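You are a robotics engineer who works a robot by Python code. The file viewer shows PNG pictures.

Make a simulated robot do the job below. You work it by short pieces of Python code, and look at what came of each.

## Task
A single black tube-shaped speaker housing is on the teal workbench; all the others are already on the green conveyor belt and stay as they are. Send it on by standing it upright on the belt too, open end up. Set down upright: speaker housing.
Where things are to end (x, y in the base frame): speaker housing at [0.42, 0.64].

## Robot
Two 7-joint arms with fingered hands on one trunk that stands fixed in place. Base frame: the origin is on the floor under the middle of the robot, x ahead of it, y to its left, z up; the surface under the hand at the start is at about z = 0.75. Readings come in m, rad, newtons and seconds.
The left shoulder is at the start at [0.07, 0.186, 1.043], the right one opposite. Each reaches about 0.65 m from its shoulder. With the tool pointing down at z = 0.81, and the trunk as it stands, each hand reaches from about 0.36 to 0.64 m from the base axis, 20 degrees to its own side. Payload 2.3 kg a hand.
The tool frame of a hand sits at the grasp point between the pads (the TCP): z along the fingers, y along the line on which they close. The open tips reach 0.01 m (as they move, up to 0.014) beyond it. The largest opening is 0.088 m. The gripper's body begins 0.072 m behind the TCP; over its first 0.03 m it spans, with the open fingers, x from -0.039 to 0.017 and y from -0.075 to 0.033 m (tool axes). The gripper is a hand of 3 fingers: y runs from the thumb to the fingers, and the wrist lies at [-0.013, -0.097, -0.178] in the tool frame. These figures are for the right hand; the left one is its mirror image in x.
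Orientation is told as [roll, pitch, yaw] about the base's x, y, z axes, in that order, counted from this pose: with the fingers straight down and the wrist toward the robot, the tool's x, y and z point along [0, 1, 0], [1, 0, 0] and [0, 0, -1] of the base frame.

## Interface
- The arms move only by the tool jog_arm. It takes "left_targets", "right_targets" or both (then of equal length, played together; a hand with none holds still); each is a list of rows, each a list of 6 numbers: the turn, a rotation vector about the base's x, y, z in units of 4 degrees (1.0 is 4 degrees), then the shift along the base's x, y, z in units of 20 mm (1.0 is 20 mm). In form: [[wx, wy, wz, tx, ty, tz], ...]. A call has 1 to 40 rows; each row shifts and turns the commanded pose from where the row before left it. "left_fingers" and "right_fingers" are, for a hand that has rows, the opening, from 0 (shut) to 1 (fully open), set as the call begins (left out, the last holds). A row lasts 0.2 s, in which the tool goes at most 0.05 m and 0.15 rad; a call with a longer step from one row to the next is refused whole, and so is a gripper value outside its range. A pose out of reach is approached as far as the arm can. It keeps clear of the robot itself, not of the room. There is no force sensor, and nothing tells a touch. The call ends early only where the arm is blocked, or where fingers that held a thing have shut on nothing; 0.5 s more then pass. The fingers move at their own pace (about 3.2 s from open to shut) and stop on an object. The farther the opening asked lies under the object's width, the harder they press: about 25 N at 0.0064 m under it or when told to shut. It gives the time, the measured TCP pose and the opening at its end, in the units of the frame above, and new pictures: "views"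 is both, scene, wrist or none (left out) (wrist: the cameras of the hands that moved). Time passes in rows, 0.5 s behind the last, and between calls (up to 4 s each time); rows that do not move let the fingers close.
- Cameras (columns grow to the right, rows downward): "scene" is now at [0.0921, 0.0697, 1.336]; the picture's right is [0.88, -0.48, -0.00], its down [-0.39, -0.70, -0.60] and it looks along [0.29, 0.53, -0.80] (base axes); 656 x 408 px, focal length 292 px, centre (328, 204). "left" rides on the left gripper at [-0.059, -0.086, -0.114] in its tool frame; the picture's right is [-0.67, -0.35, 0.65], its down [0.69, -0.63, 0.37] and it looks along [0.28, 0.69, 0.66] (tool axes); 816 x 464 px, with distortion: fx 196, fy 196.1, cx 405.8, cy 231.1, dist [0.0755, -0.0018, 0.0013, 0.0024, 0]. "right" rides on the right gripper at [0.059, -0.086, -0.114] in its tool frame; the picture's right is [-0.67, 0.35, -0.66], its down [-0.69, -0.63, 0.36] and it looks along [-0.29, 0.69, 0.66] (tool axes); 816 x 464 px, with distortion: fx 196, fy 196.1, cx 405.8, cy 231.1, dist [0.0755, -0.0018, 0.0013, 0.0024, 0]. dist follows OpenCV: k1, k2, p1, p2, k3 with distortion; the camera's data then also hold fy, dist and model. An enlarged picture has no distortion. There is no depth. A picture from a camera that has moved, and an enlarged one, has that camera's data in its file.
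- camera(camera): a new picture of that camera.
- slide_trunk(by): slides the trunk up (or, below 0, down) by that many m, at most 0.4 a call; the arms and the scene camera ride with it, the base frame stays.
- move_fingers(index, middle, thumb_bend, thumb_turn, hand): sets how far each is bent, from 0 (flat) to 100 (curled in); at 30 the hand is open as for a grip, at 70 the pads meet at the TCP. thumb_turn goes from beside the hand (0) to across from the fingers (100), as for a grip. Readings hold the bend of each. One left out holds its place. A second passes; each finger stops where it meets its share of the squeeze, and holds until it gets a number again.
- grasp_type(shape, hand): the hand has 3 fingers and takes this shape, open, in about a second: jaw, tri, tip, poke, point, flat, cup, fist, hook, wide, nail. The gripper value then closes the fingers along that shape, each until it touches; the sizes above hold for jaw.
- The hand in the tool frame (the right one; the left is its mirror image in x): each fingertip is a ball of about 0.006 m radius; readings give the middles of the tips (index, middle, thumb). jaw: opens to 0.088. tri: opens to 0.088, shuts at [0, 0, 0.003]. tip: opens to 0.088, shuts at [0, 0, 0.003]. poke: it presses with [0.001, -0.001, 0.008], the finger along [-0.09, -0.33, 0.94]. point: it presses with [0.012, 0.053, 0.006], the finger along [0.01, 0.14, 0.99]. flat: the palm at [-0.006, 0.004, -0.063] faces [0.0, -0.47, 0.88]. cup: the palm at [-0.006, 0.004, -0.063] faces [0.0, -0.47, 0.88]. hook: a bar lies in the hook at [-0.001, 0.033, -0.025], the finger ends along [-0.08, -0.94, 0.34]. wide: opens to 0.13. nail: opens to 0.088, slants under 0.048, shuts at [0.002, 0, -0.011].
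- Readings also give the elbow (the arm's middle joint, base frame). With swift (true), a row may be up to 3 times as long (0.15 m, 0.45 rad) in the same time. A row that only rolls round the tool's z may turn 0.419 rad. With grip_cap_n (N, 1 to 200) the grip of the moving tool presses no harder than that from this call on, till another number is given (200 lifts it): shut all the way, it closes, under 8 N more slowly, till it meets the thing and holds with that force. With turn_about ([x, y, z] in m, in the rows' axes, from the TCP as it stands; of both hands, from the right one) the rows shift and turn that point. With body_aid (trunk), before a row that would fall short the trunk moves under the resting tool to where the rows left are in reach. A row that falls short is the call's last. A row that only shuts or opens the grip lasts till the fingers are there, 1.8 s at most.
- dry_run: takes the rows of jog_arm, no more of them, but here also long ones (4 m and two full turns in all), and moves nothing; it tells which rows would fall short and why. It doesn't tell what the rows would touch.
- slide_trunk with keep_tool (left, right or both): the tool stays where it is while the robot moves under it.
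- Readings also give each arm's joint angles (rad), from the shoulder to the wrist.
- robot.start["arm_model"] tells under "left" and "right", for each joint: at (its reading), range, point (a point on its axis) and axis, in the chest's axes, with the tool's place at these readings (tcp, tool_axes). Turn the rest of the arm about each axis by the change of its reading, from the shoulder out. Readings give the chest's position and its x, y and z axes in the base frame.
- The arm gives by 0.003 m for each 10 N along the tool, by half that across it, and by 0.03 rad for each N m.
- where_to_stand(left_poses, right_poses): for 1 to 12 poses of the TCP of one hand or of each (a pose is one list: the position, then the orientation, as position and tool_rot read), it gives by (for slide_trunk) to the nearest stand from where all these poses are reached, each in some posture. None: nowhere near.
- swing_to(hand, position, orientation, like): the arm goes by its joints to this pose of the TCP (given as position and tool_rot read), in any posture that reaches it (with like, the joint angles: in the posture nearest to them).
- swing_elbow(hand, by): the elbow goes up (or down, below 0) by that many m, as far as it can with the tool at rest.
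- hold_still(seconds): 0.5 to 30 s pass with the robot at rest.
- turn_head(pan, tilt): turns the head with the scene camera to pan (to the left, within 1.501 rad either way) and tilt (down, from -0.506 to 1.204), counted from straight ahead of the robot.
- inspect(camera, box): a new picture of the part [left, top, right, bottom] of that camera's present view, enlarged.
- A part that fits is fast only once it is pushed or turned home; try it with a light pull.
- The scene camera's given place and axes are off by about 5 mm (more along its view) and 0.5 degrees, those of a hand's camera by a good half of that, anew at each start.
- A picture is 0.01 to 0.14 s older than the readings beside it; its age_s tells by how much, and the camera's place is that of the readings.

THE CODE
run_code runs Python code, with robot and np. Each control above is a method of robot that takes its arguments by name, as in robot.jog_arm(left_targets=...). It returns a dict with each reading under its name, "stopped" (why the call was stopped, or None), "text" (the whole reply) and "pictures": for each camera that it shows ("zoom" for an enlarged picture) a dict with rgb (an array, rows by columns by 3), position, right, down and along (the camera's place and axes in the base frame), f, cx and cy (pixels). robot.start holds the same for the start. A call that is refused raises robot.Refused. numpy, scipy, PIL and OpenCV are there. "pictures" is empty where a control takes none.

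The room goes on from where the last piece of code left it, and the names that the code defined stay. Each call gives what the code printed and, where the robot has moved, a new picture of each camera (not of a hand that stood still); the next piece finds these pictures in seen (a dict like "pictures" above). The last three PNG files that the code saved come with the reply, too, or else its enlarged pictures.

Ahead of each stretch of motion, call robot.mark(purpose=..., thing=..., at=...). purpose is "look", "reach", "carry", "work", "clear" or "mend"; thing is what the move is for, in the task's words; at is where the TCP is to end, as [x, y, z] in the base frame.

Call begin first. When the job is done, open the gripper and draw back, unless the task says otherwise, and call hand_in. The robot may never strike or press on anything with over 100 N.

Request:
begin()

```text
The code runs in /workdir/runs/start0.
t: 0.0
left_position: [0.288, 0.352, 1.0191]
left_tool_rot: [0.0, 0.0, 0.0]
left_opening: 0.0876
left_shape: jaw
left_bend: [30.0, 30.0, 30.0, 97.0]
left_fingertips: [[-0.0056, 0.0489, 0.002], [0.0089, 0.0502, 0.0033], [-0.0009, -0.0504, 0.0008]]
left_joint angles: [2.786, -0.208, -1.318, 2.08, -2.019, 1.215, 1.421]
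left_elbow: [0.1545, 0.1602, 1.2537]
right_position: [0.4337, 0.0714, 0.967]
right_tool_rot: [0.0, -0.001, 0.0]
right_opening: 0.0879
right_shape: jaw
right_bend: [30.0, 30.0, 30.0, 97.0]
right_fingertips: [[0.0052, 0.0487, 0.0016], [-0.0089, 0.0501, 0.0031], [0.0005, -0.05, 0.0018]]
right_joint angles: [2.262, -0.124, 1.168, 1.361, 1.705, 1.18, -1.691]
right_elbow: [0.2478, -0.1382, 1.1807]
trunk travel left (down, up): [-0.601, 0.239]
chest position: [0.0042, 0.0029, 1.0435]
chest axes: [[1.0, 0.0004, -0.0039], [-0.0004, 1.0, -0.0022], [0.0039, 0.0022, 1.0]]
head pan, tilt: [1.066, 0.925]
at 0 s; pictures: scene, right, left
```

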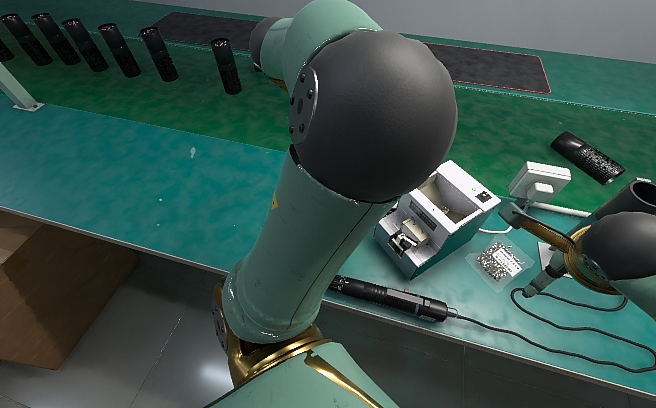

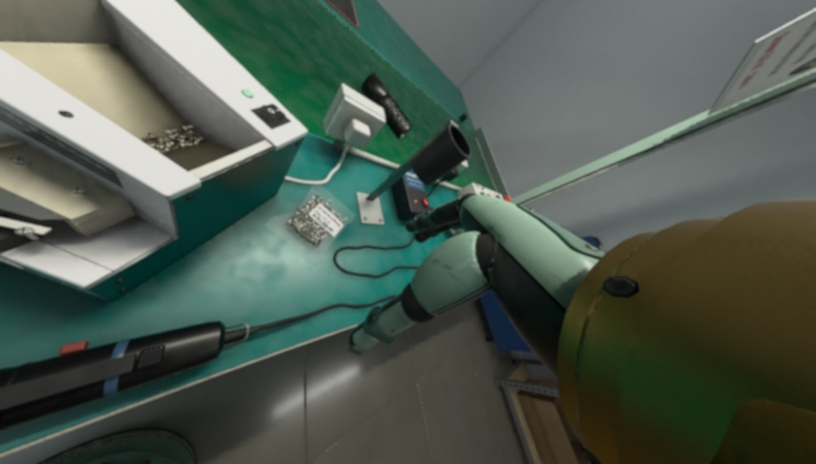

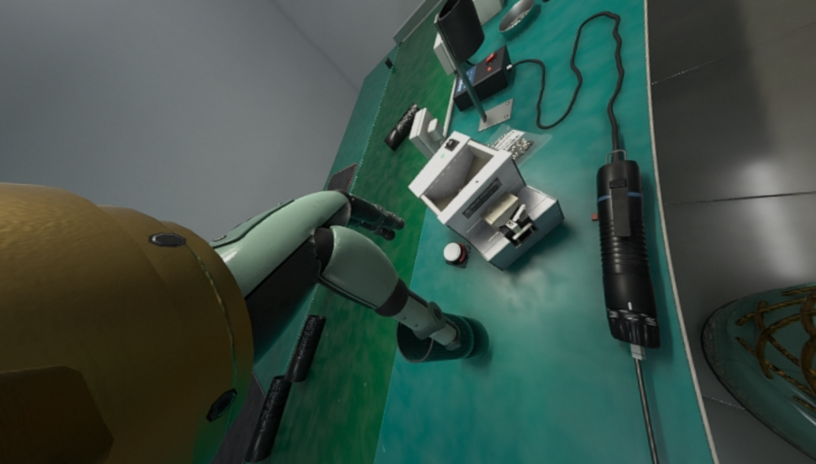

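```python
import numpy as np
from PIL import Image
S=robot.start
print(S.keys())
for k,p in S['pictures'].items():
    print(k,{a:b for a,b in p.items() if a!='rgb'})
print(S['arm_model'])
r=robot.inspect(camera='left',box=[340,260,540,400])
r=robot.inspect(camera='scene',box=[0,0,328,204])
```

```text
dict_keys(['stopped', 'text', 't', 'left_position', 'left_tool_rot', 'left_opening', 'left_shape', 'left_bend', 'left_fingertips', 'left_joint angles', 'left_elbow', 'right_position', 'right_tool_rot', 'right_opening', 'right_shape', 'right_bend', 'right_fingertips', 'right_joint angles', 'right_elbow', 'trunk travel left (down, up)', 'chest position', 'chest axes', 'head pan, tilt', 'pictures', 'arm_model'])
scene {'position': array([0.0921, 0.0697, 1.336 ]), 'right': array([ 0.8756, -0.483 , -0.0024]), 'down': array([-0.3878, -0.7002, -0.5995]), 'along': array([ 0.2879,  0.5258, -0.8004]), 'f': 292.3, 'cx': 328.0, 'cy': 204.0, 'age_s': 0.043}
right {'position': array([0.347 , 0.1296, 1.0811]), 'right': array([ 0.3493, -0.6686,  0.6565]), 'down': array([-0.6291, -0.6865, -0.3646]), 'along': array([ 0.6945, -0.2856, -0.6605]), 'f': 196.0, 'cx': 405.8, 'cy': 231.1, 'fy': 196.1, 'dist': array([ 0.0755, -0.0018,  0.0013,  0.0024,  0.    ]), 'model': 'radial', 'age_s': 0.029}
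left {'position': array([0.2017, 0.2956, 1.1361]), 'right': array([-0.3491, -0.6699, -0.6552]), 'down': array([-0.6296,  0.6856, -0.3655]), 'along': array([ 0.6941,  0.2849, -0.6612]), 'f': 196.0, 'cx': 405.8, 'cy': 231.1, 'fy': 196.1, 'dist': array([ 0.0755, -0.0018,  0.0013,  0.0024,  0.    ]), 'model': 'radial', 'age_s': 0.035}
{'left': {'at': [2.78555, -0.20804, -1.31685, 2.08061, -2.019, 1.2151, 1.42157], 'range': [[-1.15192, 2.96706], [-0.40143, 2.56563], [-2.56563, 2.56563], [0.03491, 2.51327], [-2.86234, 2.86234], [-2.00713, 2.00713], [-3.00197, 3.00197]], 'point': [[0.0659, 0.1299, 0.0003], [0.0659, 0.1837, 0.0004], [0.0891, 0.1693, 0.0634], [0.1502, 0.1577, 0.2128], [0.1672, 0.2269, 0.2082], [0.1818, 0.3602, 0.1568], [0.2152, 0.3604, 0.1131]], 'axis': [[0.0, -1.0, -0.0022], [-0.9386, -0.0008, 0.3449], [-0.3375, 0.2086, -0.9179], [-0.8906, 0.2449, 0.3831], [-0.1013, -0.9283, 0.3579], [-0.7854, -0.1461, -0.6014], [-0.6076, -0.0026, 0.7942]], 'slides': [False, False, False, False, False, False, False], 'tcp': [0.2799, 0.3481, -0.0203], 'tool_axes': [[0.0005, 1.0, 0.0036], [1.0, -0.0005, 0.0073], [0.0073, 0.0036, -1.0]]}, 'right': {'at': [2.26264, -0.12392, 1.16693, 1.36118, 1.70554, 1.18002, -1.69087], 'range': [[-1.15192, 2.96706], [-0.40143, 2.56563], [-2.56563, 2.56563], [0.03491, 2.51327], [-2.86234, 2.86234], [-2.00713, 2.00713], [-3.00197, 3.00197]], 'point': [[0.0659, -0.1345, -0.0003], [0.0659, -0.1882, -0.0004], [0.1182, -0.1798, 0.0432], [0.244, -0.1392, 0.1366], [0.282, -0.0788, 0.137], [0.3278, 0.0532, 0.1037], [0.3613, 0.0533, 0.06]], 'axis': [[0.0, -1.0, -0.0022], [0.641, 0.0017, -0.7675], [0.7617, 0.1222, 0.6364], [-0.6267, 0.3885, 0.6755], [0.3195, 0.9187, -0.232], [-0.7885, 0.122, -0.6029], [0.6077, 0.0028, -0.7942]], 'slides': [False, False, False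, False, False, False, False], 'tcp': [0.426, 0.0665, -0.0733], 'tool_axes': [[0.0001, 1.0, 0.0035], [1.0, -0.0001, 0.0074], [0.0074, 0.0035, -1.0]]}}
at 0 s; pictures: 002_zoom.png, 003_zoom.png
```

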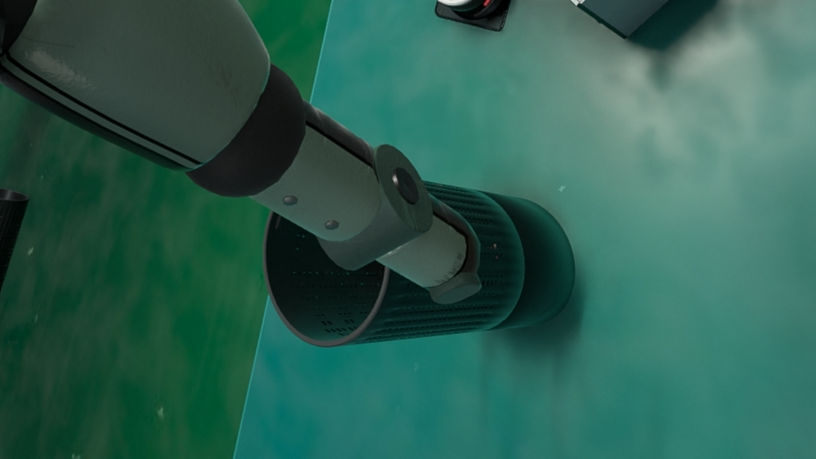

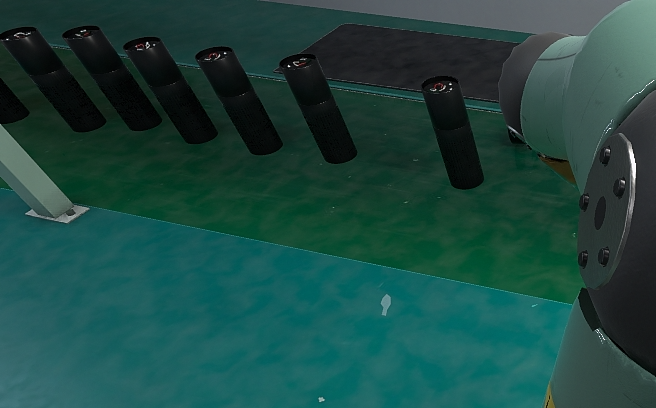

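```python
a=robot.inspect(camera='scene',box=[190,25,290,105])
b=robot.inspect(camera='left',box=[230,290,350,464])
c=robot.inspect(camera='left',box=[385,300,495,375])
for r in (a,b,c): print({x:y for x,y in r['pictures']['zoom'].items() if x!='rgb'}, r['pictures']['zoom']['rgb'].shape)
```

```text
{'position': array([0.0921, 0.0697, 1.336 ]), 'right': array([ 0.8756, -0.483 , -0.0024]), 'down': array([-0.3878, -0.7002, -0.5995]), 'along': array([ 0.2879,  0.5258, -0.8004]), 'f': 1491.0, 'cx': 776.8, 'cy': 912.9, 'age_s': 0.043} (408, 656, 3)
{'position': array([0.2017, 0.2956, 1.1361]), 'right': array([-0.3491, -0.6699, -0.6552]), 'down': array([-0.6296,  0.6856, -0.3655]), 'along': array([ 0.6941,  0.2849, -0.6612]), 'f': 572.5, 'cx': 726.8, 'cy': -162.3, 'age_s': 0.035} (459, 816, 3)
{'position': array([0.2017, 0.2956, 1.1361]), 'right': array([-0.3491, -0.6699, -0.6552]), 'down': array([-0.6296,  0.6856, -0.3655]), 'along': array([ 0.6941,  0.2849, -0.6612]), 'f': 1262.2, 'cx': 195.1, 'cy': -431.5, 'age_s': 0.035} (459, 816, 3)
at 0 s; pictures: 004_zoom.png, 005_zoom.png, 006_zoom.png
```

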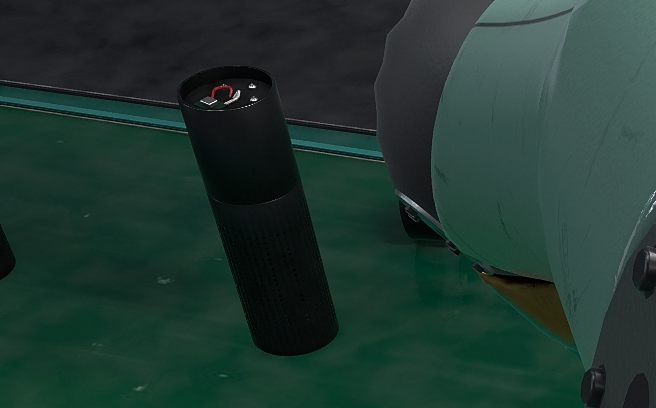

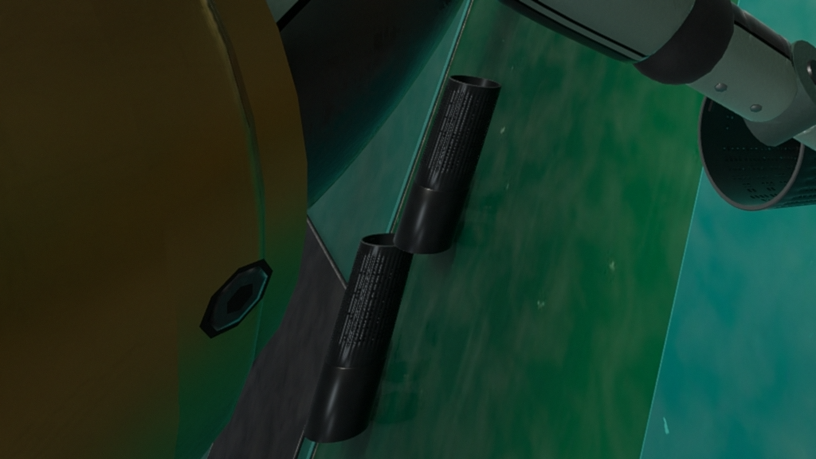

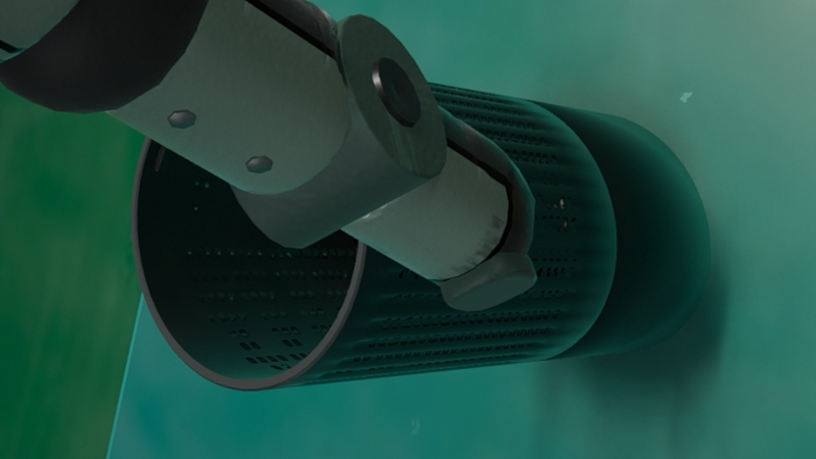

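```python
Z={'a':a['pictures']['zoom'],'b':b['pictures']['zoom'],'c':c['pictures']['zoom']}
def ray(p,u,v):
    d=p['along']+p['right']*(u-p['cx'])/p['f']+p['down']*(v-p['cy'])/p.get('fy',p['f'])
    return d/np.linalg.norm(d)
def hit(p,u,v,z):
    d=ray(p,u,v); return p['position']+d*(z-p['position'][2])/d[2]
def proj(p,X):
    d=np.asarray(X)-p['position']; w=d@p['along']
    return np.stack([p['cx']+p['f']*(d@p['right'])/w,p['cy']+p['f']*(d@p['down'])/w],-1)
def bright(rgb,g=0.5):
    return (255*(rgb/255.)**g).astype(np.uint8)
d=robot.inspect(camera='scene',box=[200,32,255,100])['pictures']['zoom']
e=robot.inspect(camera='scene',box=[535,120,645,190])['pictures']['zoom']
Image.fromarray(bright(d['rgb'])).resize((1312,816),Image.LANCZOS).save('d.png')
Image.fromarray(bright(e['rgb'])).resize((1312,816),Image.LANCZOS).save('e.png')
Image.fromarray(bright(Z['c']['rgb'])).resize((1632,918),Image.LANCZOS).save('c.png')
print(hit(Z['a'],296,335,0.75))
```

```text
[0.2531027  1.05411777 0.75      ]
at 0 s; pictures: d.png, e.png, c.png
```

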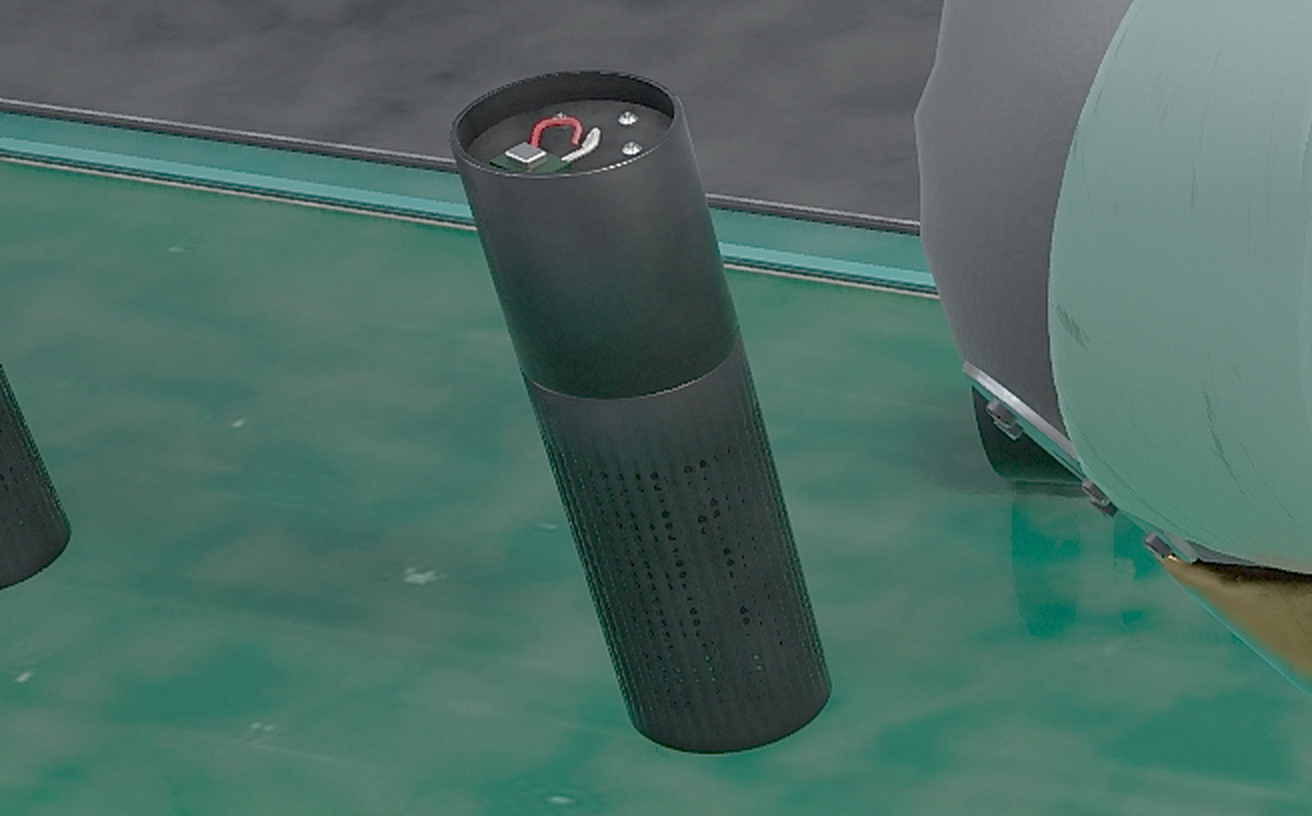

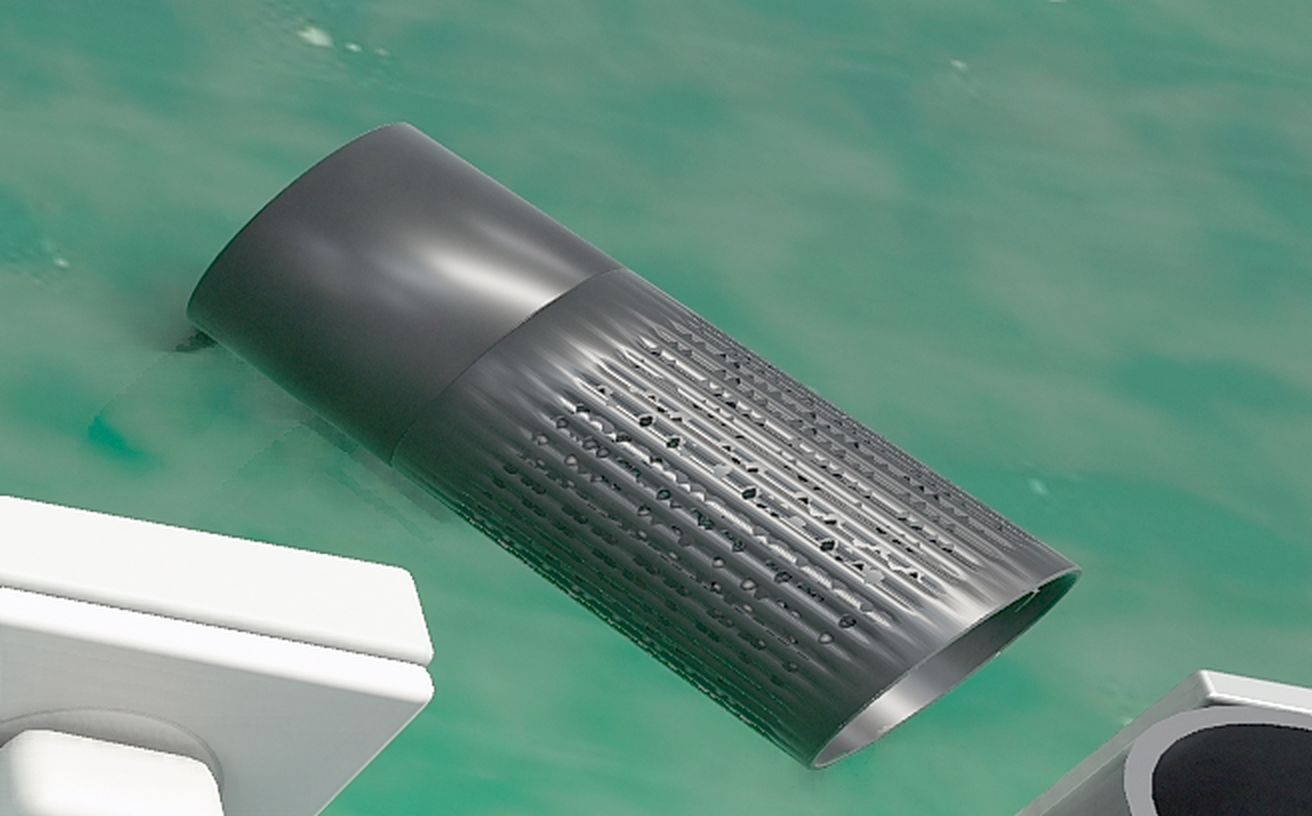

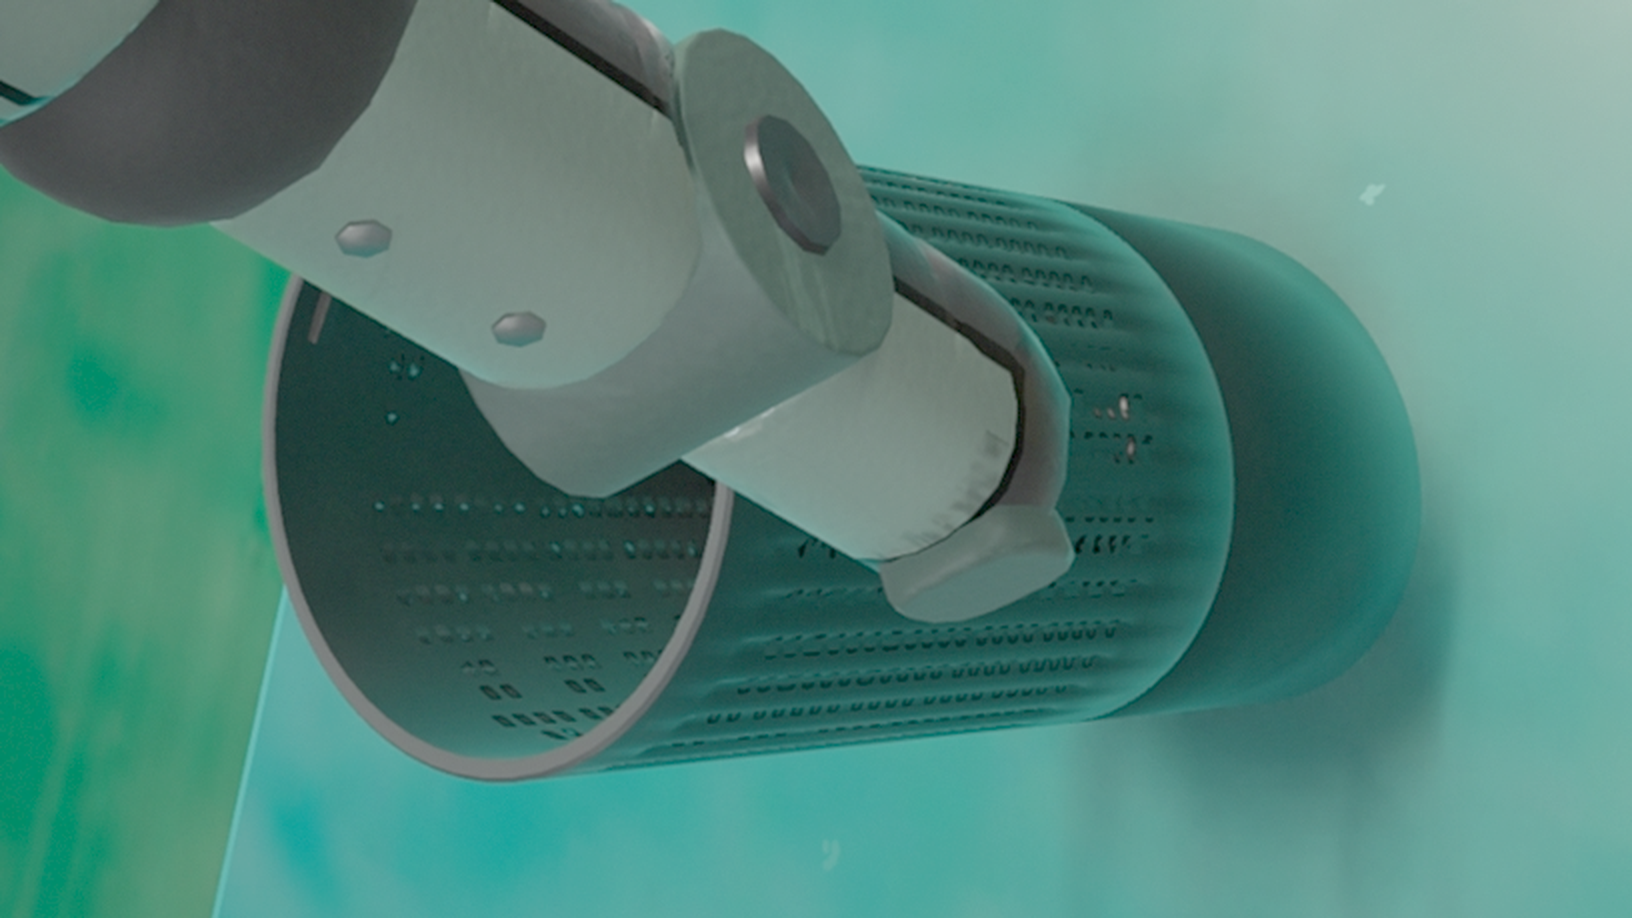

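```python
f=robot.inspect(camera='left',box=[375,95,430,160])['pictures']['zoom']
g=robot.inspect(camera='right',box=[350,65,425,145])['pictures']['zoom']
h=robot.inspect(camera='left',box=[275,305,340,390])['pictures']['zoom']
for n,p in (('f',f),('g',g),('h',h)):
    Image.fromarray(bright(p['rgb'])).resize((1632,918),Image.LANCZOS).save(n+'.png')
```

```text
at 0 s; pictures: f.png, g.png, h.png
```

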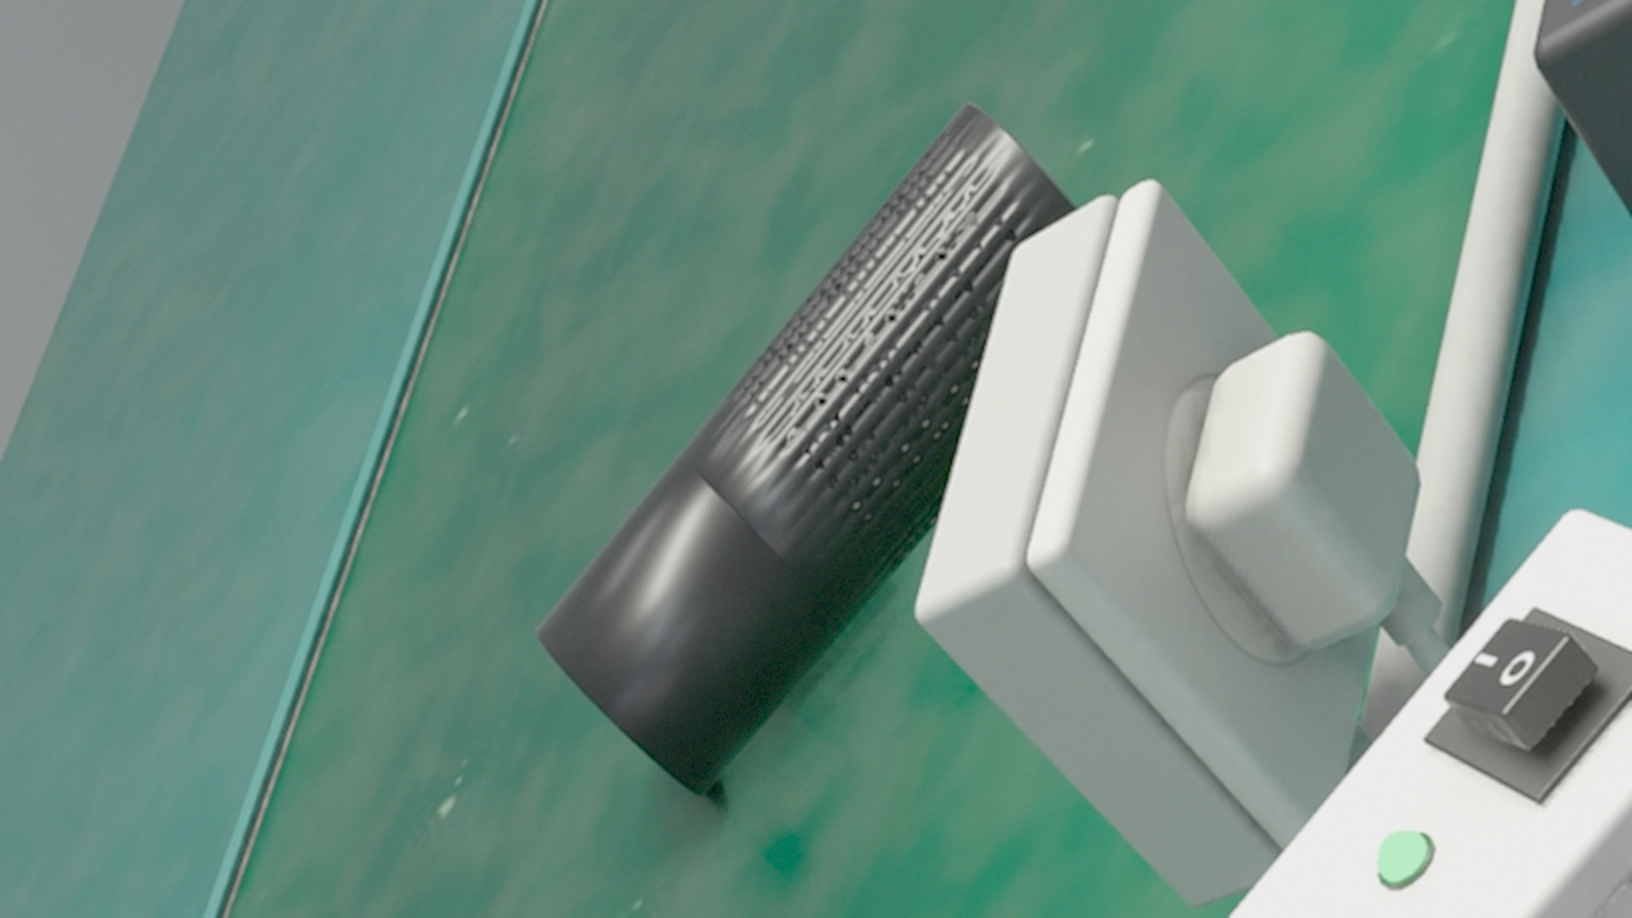

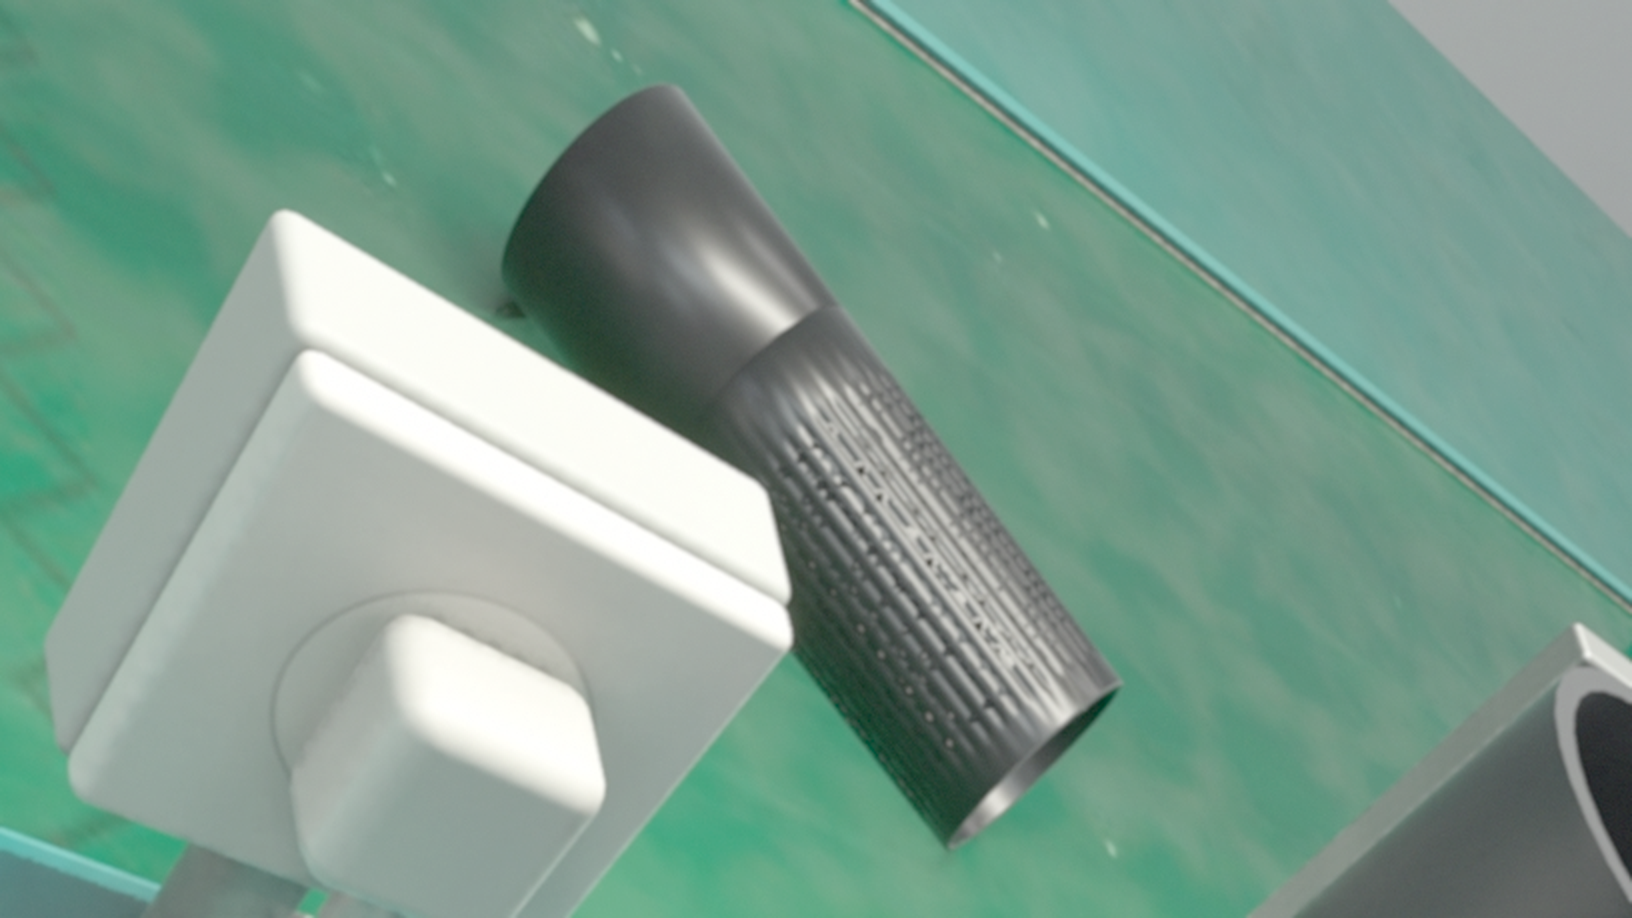

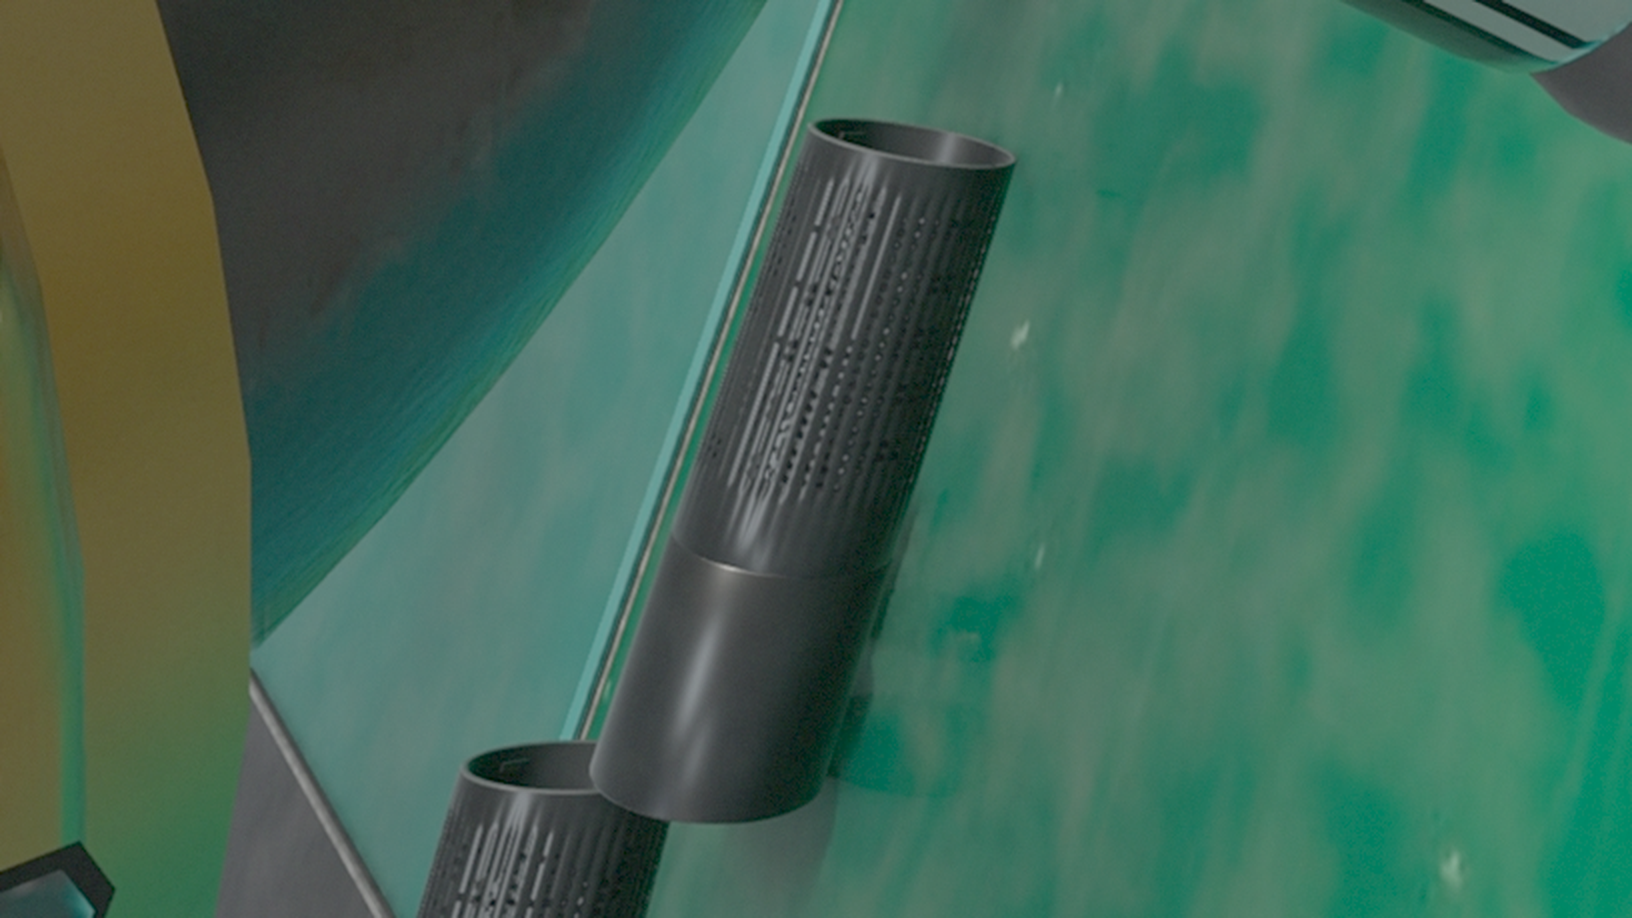

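```python
from scipy.optimize import least_squares
def fitcyl(p,rings,z0,x0,s=2.):
    def res(q):
        out=[]
        for i,pts in enumerate(rings):
            z=z0 if i==0 else z0+q[2+i]
            for u,v in pts:
                X=hit(p,u/s,v/s,z); out.append(np.hypot(X[0]-q[0],X[1]-q[1])-q[2])
        return out
    r=least_squares(res,x0); return r.x.round(4),np.std(r.fun)
ringsD=[[(632,725),(680,750),(730,753),(790,735),(830,690)],[(522,370),(620,398),(700,378),(740,335)],[(452,140),(500,88),(590,70),(660,85),(682,110),(640,158),(560,176),(480,168)]]
ringsC=[[(1420,510),(1385,350),(1290,255),(1390,620),(1300,695)],[(1233,480),(1200,340),(1090,215),(1200,630),(1110,715)],[(262,440),(275,330),(295,275),(280,580),(340,700),(420,762),(500,781),(600,755),(690,650),(732,490)]]
for z0 in (0.73,0.74,0.75,0.76):
    print(z0,fitcyl(d,ringsD,z0,[.25,1.05,.03,.1,.16]),fitcyl(Z['c'],ringsC,z0,[.33,.43,.03,.06,.16]))
sc=S['pictures']['scene']
print(proj(sc,[0.42,0.64,0.75]),proj(Z['b'],[0.42,0.64,0.75]))
for uv in [(700,175),(640,458)]: print('belt edge',hit(Z['b'],*uv,0.75))
for uv in [(45,104),(285,152),(656,222),(0,207),(225,272),(656,403)]: print('scene',uv,hit(sc,*uv,0.75))
for uv in [(475,83),(423,245),(385,240),(338,430)]: print('lying',hit(Z['b'],*uv,0.78))
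```

```text
0.73 (array([-2.840520e+01, -2.695357e+02,  2.721223e+02,  1.100000e-01,
        1.758000e-01]), np.float64(0.016373376148445078)) (array([0.2979, 0.4581, 0.0321, 0.0618, 0.1738]), np.float64(0.0002636520039203868))
0.74 (array([0.2571, 1.0751, 0.0299, 0.1069, 0.1651]), np.float64(0.000313695886577988)) (array([0.2956, 0.4541, 0.0313, 0.0603, 0.1695]), np.float64(0.00025715971128505513))
0.75 (array([0.2543, 1.0583, 0.0294, 0.1051, 0.1623]), np.float64(0.000308432532776382)) (array([0.2932, 0.4501, 0.0305, 0.0588, 0.1652]), np.float64(0.0002506674186497254))
0.76 (array([0.2515, 1.0414, 0.0289, 0.1033, 0.1595]), np.float64(0.0003031691789746108)) (array([0.2908, 0.4461, 0.0297, 0.0573, 0.1609]), np.float64(0.000244175126014991))
[332.42216132 144.68792894] [665.63120698 109.5879836 ]
belt edge [0.356666   0.62433496 0.75      ]
belt edge [0.2278443  0.75080063 0.75      ]
scene (45, 104) [-0.33004203  1.28816984  0.75      ]
scene (285, 152) [0.28485451 0.67938238 0.75      ]
scene (656, 222) [0.96171315 0.02832487 0.75      ]
scene (0, 207) [-0.417183    0.84286259  0.75      ]
scene (225, 272) [0.02291806 0.40238688 0.75      ]
scene (656, 403) [ 0.57901087 -0.16876277  0.75      ]
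lying [0.5902373  0.88276493 0.78      ]
lying [0.46956257 0.99603861 0.78      ]
lying [0.51267365 1.08410515 0.78      ]
lying [0.36933724 1.16381203 0.78      ]
at 0 s; pictures: none, as the robot has not moved
```

```python
from scipy.spatial.transform import Rotation as Rot
def row(dw,dp): return list(np.degrees(dw)/4)+list(np.asarray(dp)/0.02)
p0=np.array(S['left_position'])
for yaw in (20,35,50,65):
    y=np.radians(yaw)
    rows=[row([0,0,y],np.array([.293,.45,.96])-p0),row([0,0,0],[0,0,-.068]),row([0,0,0],[0,0,.03]),row([0,0,0],[.127,.19,0]),row([0,0,0],[0,0,-.03]),row([0,0,0],[0,0,.06])]
    r=robot.dry_run(left_targets=rows)
    print(yaw,r['text'])
    print(robot.where_to_stand(left_poses=[[.293,.45,.892,0,0,y],[.42,.64,.892,0,0,y],[.42,.64,.95,0,0,y]])['text'])
```

```text
20 left hand would fall short: row 4, 5, 6 (row 4: the arm is stretched; short by 0.063 m and 0.0 rad; no clear posture reaches the last pose from here; with body_aid the robot looks for a place from which the rows are in reach)
left fingertips at the last pose, as now bent (base frame): [[0.466, 0.651, 0.951], [0.463, 0.665, 0.95], [0.372, 0.622, 0.952]]
by: None
35 left hand would fall short: row 4, 5, 6 (row 4: the arm is stretched; short by 0.046 m and 0.0 rad; no clear posture reaches the last pose from here; with body_aid the robot looks for a place from which the rows are in reach)
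left fingertips at the last pose, as now bent (base frame): [[0.462, 0.663, 0.951], [0.455, 0.675, 0.95], [0.378, 0.611, 0.952]]
by: None
50 left hand would fall short: row 4, 5, 6 (row 4: the arm is stretched; short by 0.037 m and 0.0 rad; no clear posture reaches the last pose from here; it does with the tool turned by [0.401, -0.332, 0.0] rad about the base axes; with body_aid the robot looks for a place from which the rows are in reach)
left fingertips at the last pose, as now bent (base frame): [[0.454, 0.674, 0.951], [0.444, 0.684, 0.95], [0.387, 0.601, 0.952]]
by: None
65 left hand would fall short: row 4, 5, 6 (row 4: joint 7 at its end (1 is at the shoulder); short by 0.049 m and 0.0 rad; no clear posture reaches the last pose from here; it does with the tool turned by [0.471, -0.227, 0.0] rad about the base axes; with body_aid the robot looks for a place from which the rows are in reach)
left fingertips at the last pose, as now bent (base frame): [[0.444, 0.682, 0.951], [0.432, 0.689, 0.95], [0.398, 0.594, 0.952]]
by: None
at 0 s; pictures: scene
```

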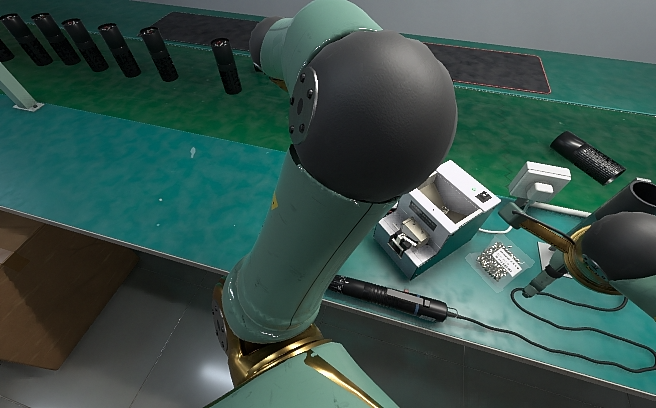

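```python
R0=np.array([[0,1,0],[1,0,0],[0,0,-1.]]).T
def Rg(h,a):
    h=np.radians(h);a=np.radians(a)
    z=np.array([np.cos(h)*np.cos(a),np.sin(h)*np.cos(a),-np.sin(a)]); y=np.array([-np.sin(h),np.cos(h),0])
    return np.stack([np.cross(y,z),y,z],1)
def rpy(R): return Rot.from_matrix(R@R0.T).as_euler('xyz')
def Rof(e): return Rot.from_euler('xyz',e).as_matrix()@R0
M=S['arm_model']['left']; C0=np.array(S['chest position']); CA=np.array(S['chest axes']).T
lo,hi=np.array(M['range']).T
def fk(q,dz=0):
    R=np.eye(3);t=np.zeros(3);pts=[]
    for i in range(7):
        p=np.array(M['point'][i]);ax=np.array(M['axis'][i]);ax=ax/np.linalg.norm(ax)
        pts.append(R@p+t)
        Ri=Rot.from_rotvec(ax*(q[i]-M['at'][i])).as_matrix()
        t=t+R@(p-Ri@p);R=R@Ri
    c=C0+[0,0,dz]
    return CA@(R@np.array(M['tcp'])+t)+c, CA@R@np.array(M['tool_axes']).T, np.array(pts)@CA.T+c
q0=np.array(S['left_joint angles']); print(fk(q0))
def ik(p,R,qi,dz=0,w=0.002):
    def res(q):
        a,b,_=fk(q,dz); return np.r_[a-p,0.2*Rot.from_matrix(b@R.T).as_rotvec(),w*(q-qi)]
    r=least_squares(res,np.clip(qi,lo+.021,hi-.021),bounds=(lo+.02,hi-.02)); return r.x,np.linalg.norm(r.fun[:6])
P=np.array([.293,.45,.88]);T=np.array([.42,.64,.88])
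for h,a in [(-20,45),(0,45),(15,45),(-20,30),(0,30),(15,30),(0,15),(-10,55),(-90,135),(-75,135),(-75,150)]:
    R=Rg(h,a); pre=P-0.08*R[:,2]
    rows=[row(Rot.from_matrix(R@R0.T).as_rotvec(),pre-p0),row([0,0,0],P-pre),row([0,0,0],[0,0,.03]),row([0,0,0],T-P),row([0,0,0],[0,0,-.03]),row([0,0,0],pre-P)]
    r=robot.dry_run(left_targets=rows)
    print(h,a,rpy(R).round(2),r['text'].split('\n')[0])
```

```text
(array([0.28379253, 0.35143677, 1.02166359]), array([[-3.26889781e-04,  1.00002549e+00,  4.21868096e-03],
       [ 1.00000535e+00,  3.50269244e-04,  2.72552020e-03],
       [ 2.71886712e-03,  4.22229011e-03, -1.00003054e+00]]), array([[0.07004921, 0.13282702, 1.04325721],
       [0.07002809, 0.18662724, 1.04323885],
       [0.09345142, 0.1723778 , 1.10619113],
       [0.15504817, 0.16114385, 1.25541674],
       [0.17194888, 0.23035893, 1.25067447],
       [0.18622733, 0.36360999, 1.1990558 ],
       [0.2194927 , 0.36379968, 1.15525258]]))
-20 45 [-0.79  0.    1.22] left hand would fall short: row 4, 5, 6 (row 4: joint 7 at its end (1 is at the shoulder); short by 0.009 m and 0.0 rad; no clear posture reaches the last pose from here; it does with the tool turned by [0.175, -0.07, 0.192] rad about the base axes; with body_aid the robot looks for a place from which the rows are in reach)
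0 45 [-0.79  0.    1.57] left hand would fall short: row 1, 2 (row 1: joint 4 at its end (1 is at the shoulder); short by 0.026 m and 0.332 rad; another posture of the arm reaches the last pose; with body_aid the robot looks for a place from which the rows are in reach)
15 45 [-0.79  0.    1.83] left hand would fall short: row 1, 2, 3 (row 1: joint 4 at its end (1 is at the shoulder); short by 0.061 m and 0.942 rad; another posture of the arm reaches the last pose; with body_aid the robot looks for a place from which the rows are in reach)
-20 30 [-1.05  0.    1.22] left hand would fall short: row 4, 5, 6 (row 4: the arm is stretched; short by 0.012 m and 0.0 rad; no clear posture reaches the last pose from here; it does with the tool turned by [0.122, -0.052, 0.227] rad about the base axes; with body_aid the robot looks for a place from which the rows are in reach)
0 30 [-1.05  0.    1.57] left hand would fall short: row 1, 2 (row 1: joint 4 at its end (1 is at the shoulder); short by 0.022 m and 0.279 rad; another posture of the arm reaches the last pose; with body_aid the robot looks for a place from which the rows are in reach)
15 30 [-1.05 -0.    1.83] left hand would fall short: row 1, 2, 3 (row 1: joint 4 at its end (1 is at the shoulder); short by 0.077 m and 1.117 rad; another posture of the arm reaches the last pose; with body_aid the robot looks for a place from which the rows are in reach)
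0 15 [-1.31  0.    1.57] every row is in reach
-10 55 [-0.61  0.    1.4 ] left hand would fall short: row 4, 5 (row 4: joint 7 at its end (1 is at the shoulder); short by 0.012 m and 0.0 rad; another posture of the arm reaches the last pose; with body_aid the robot looks for a place from which the rows are in reach)
-90 135 [0.79 0.   0.  ] left hand would fall short: row 1, 2 (row 1: joint 4 at its end (1 is at the shoulder); short by 0.024 m and 0.209 rad; another posture of the arm reaches the last pose; with body_aid the robot looks for a place from which the rows are in reach)
-75 135 [0.79 0.   0.26] left hand would fall short: row 1, 2, 3 (row 1: the arm would meet the robot's body; short by 0.032 m and 0.262 rad; another posture of the arm reaches the last pose; with body_aid the robot looks for a place from which the rows are in reach)
-75 150 [1.05 0.   0.26] left hand would fall short: row 1, 2, 3, 4 (row 1: the arm would meet the robot's body; short by 0.073 m and 0.733 rad; another posture of the arm reaches the last pose; with body_aid the robot looks for a place from which the rows are in reach)
at 0 s; pictures: scene
```

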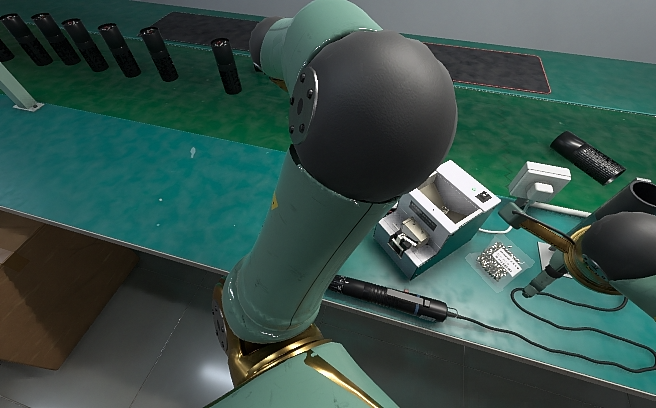

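```python
from scipy.spatial.transform import Slerp
def ease(n):
    t=np.arange(1,n+1)/n; return 0.35*t+0.65*(3*t**2-2*t**3)
def bez(pts,s):
    pts=[np.asarray(p,float) for p in pts]
    while len(pts)>1: pts=[a*(1-s)+b*s for a,b in zip(pts[:-1],pts[1:])]
    return pts[0]
def path(pts,Ra,Rb,n):
    sl=Slerp([0,1],Rot.from_matrix([Ra,Rb]))
    return [(bez(pts,s),sl(min(s,1)).as_matrix()) for s in ease(n)]
def torows(p,R,poses):
    rows=[]
    for a,b in poses:
        rows.append([float(x) for x in row(Rot.from_matrix(b@R.T).as_rotvec(),a-p)]);p,R=a,b
    return rows
hand=np.array([[-.005,.05,.002],[.009,.05,.003],[0,-.05,0],[0,.05,-.035],[0,-.05,-.04],[0,0,-.063],[.039,.033,-.072],[.039,-.075,-.08],[-.059,-.086,-.114],[.013,-.097,-.178]])
def clear(p,R,c=(.293,.45),top=.915):
    X=p+hand@R.T; dr=np.hypot(X[:,0]-c[0],X[:,1]-c[1])-.03; dz=X[:,2]-top
    return np.where((dr>0)&(dz>0),np.hypot(dr,dz),np.maximum(dr,dz)).min()
for h,a,h2 in [(-20,45,10),(-20,35,10),(-20,25,10),(-15,35,15),(-25,35,5),(-10,20,15)]:
    R=Rg(h,a);R2=Rg(h2,a); pre=P-0.07*R[:,2]
    A=path([p0,pre-0.03*R[:,2]+[0,0,.06],pre],R0,R,14); B=path([pre,P],R,R,4)
    Cc=path([P,P+[0,0,.05],T+[0,0,.05],T],R,R2,12); D=path([T,T-0.1*R2[:,2]],R2,R2,4)
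    al=A+B+Cc+D
    r=robot.dry_run(left_targets=torows(p0,R0,al))
    print(h,a,h2,r['text'].split('\n')[0],'clear',round(min(clear(*x) for x in A),3))
    q=q0
    for i,(p,Rr) in enumerate(al):
        q,e=ik(p,Rr,q)
        if i in (13,17,29): print('   ',i,q.round(2),round(e,4),fk(q)[2][[3,6]].round(3).tolist())
```

```text
-20 45 10 every row is in reach clear 0.041
    13 [ 2.91  0.5  -1.49  2.23 -1.3   0.99  1.57] 0.0 [[0.115, 0.316, 1.228], [0.127, 0.442, 1.015]]
    17 [ 2.76  0.64 -1.18  2.25 -0.93  0.96  1.3 ] 0.0 [[0.142, 0.34, 1.199], [0.174, 0.426, 0.966]]
    29 [ 2.11  0.84 -0.51  0.97 -0.69  0.02  1.81] 0.0 [[0.203, 0.365, 1.1], [0.329, 0.559, 0.966]]
-20 35 10 every row is in reach clear 0.044
    13 [ 2.95  0.68 -1.58  2.17 -1.31  1.19  1.54] 0.0 [[0.102, 0.348, 1.204], [0.107, 0.45, 0.986]]
    17 [ 2.87  0.8  -1.26  2.2  -1.02  1.07  1.29] 0.0 [[0.115, 0.367, 1.179], [0.161, 0.43, 0.946]]
    29 [ 2.09  0.86 -0.54  1.07 -0.38  0.29  1.63] 0.0 [[0.203, 0.367, 1.096], [0.316, 0.557, 0.946]]
-20 25 10 every row is in reach clear 0.047
    13 [ 2.95  0.87 -1.63  2.09 -1.31  1.4   1.55] 0.0 [[0.094, 0.377, 1.17], [0.093, 0.455, 0.955]]
    17 [ 2.94  0.95 -1.32  2.14 -1.09  1.21  1.33] 0.0 [[0.099, 0.386, 1.154], [0.152, 0.433, 0.925]]
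    29 [ 2.1   1.01 -0.36  1.1  -0.29  0.48  1.4 ] 0.0 [[0.181, 0.384, 1.083], [0.306, 0.555, 0.925]]
-15 35 15 every row is in reach clear 0.044
    13 [ 2.95  0.64 -1.57  2.28 -1.19  1.18  1.48] 0.0 [[0.103, 0.342, 1.209], [0.108, 0.434, 0.986]]
    17 [ 2.85  0.79 -1.22  2.28 -0.87  1.09  1.23] 0.0 [[0.119, 0.364, 1.182], [0.164, 0.419, 0.946]]
    29 [ 2.04  0.76 -0.6   1.1  -0.1   0.28  1.53] 0.0 [[0.218, 0.354, 1.096], [0.324, 0.548, 0.946]]
-25 35 5 every row is in reach clear 0.044
    13 [ 2.95  0.72 -1.58  2.06 -1.41  1.21  1.61] 0.0 [[0.1, 0.355, 1.197], [0.108, 0.466, 0.986]]
    17 [ 2.89  0.83 -1.29  2.13 -1.16  1.06  1.36] 0.0 [[0.111, 0.37, 1.176], [0.16, 0.442, 0.946]]
    29 [ 2.12  0.95 -0.48  1.02 -0.69  0.29  1.76] 0.0 [[0.186, 0.379, 1.091], [0.309, 0.566, 0.946]]
-10 20 15 every row is in reach clear 0.047
    13 [ 2.95  0.93 -1.62  2.26 -1.11  1.52  1.42] 0.0 [[0.092, 0.384, 1.159], [0.089, 0.421, 0.938]]
    17 [ 2.95  1.02 -1.27  2.25 -0.87  1.34  1.2 ] 0.0 [[0.096, 0.393, 1.141], [0.154, 0.41, 0.914]]
    29 [ 2.07  1.06 -0.21  1.14 -0.08  0.6   1.17] 0.0 [[0.176, 0.388, 1.075], [0.311, 0.545, 0.914]]
at 0 s; pictures: scene
```

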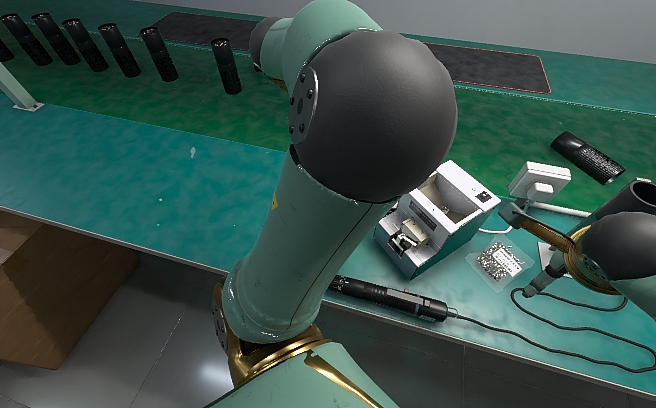

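```python
R1=Rg(-20,35);R2=Rg(10,35); pre=P-0.07*R1[:,2]
A=path([p0,pre-0.03*R1[:,2]+[0,0,.06],pre],R0,R1,15)
rows=torows(p0,R0,A)
print(np.radians(4)*np.linalg.norm(np.array(rows)[:,:3],axis=1).max())
robot.mark(purpose='reach',thing='speaker housing',at=[float(x) for x in P])
r=robot.jog_arm(left_targets=rows,left_fingers=1.0)
print(r['text']); print(pre,rpy(R1)); cur=(pre,R1); last=r
```

```text
0.13366866015165388
t: 4.0
left_position: [0.2374, 0.4711, 0.9211]
left_tool_rot: [-0.956, 0.005, 1.221]
left_opening: 0.0876
left_shape: jaw
left_bend: [30.0, 30.0, 30.0, 97.0]
left_fingertips: [[-0.0056, 0.0489, 0.002], [0.0089, 0.0502, 0.0033], [-0.0009, -0.0504, 0.0008]]
left_joint angles: [2.604, 0.674, -1.552, 2.182, -1.216, 1.485, 1.634]
left_elbow: [0.1542, 0.3479, 1.1827]
right_position: [0.4336, 0.0711, 0.967]
right_tool_rot: [-0.001, 0.001, 0.0]
right_opening: 0.0876
right_shape: jaw
right_bend: [30.0, 30.0, 30.0, 97.0]
right_fingertips: [[0.0052, 0.0487, 0.0016], [-0.0089, 0.0501, 0.0031], [0.0005, -0.05, 0.0018]]
right_joint angles: [2.262, -0.117, 1.166, 1.367, 1.705, 1.178, -1.691]
right_elbow: [0.2497, -0.1379, 1.1819]
left joints allow a turn about the tool's z of: [1.92, -0.873]
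trunk travel left (down, up): [-0.601, 0.239]
chest position: [0.0044, 0.0041, 1.0448]
chest axes: [[1.0, 0.0, -0.0034], [0.0, 1.0, -0.0036], [0.0034, 0.0036, 1.0]]
head pan, tilt: [1.066, 0.925]
[0.23911742 0.46961165 0.92015035] [-0.95993109  0.          1.22173048]
at 4 s; pictures: scene, left
```

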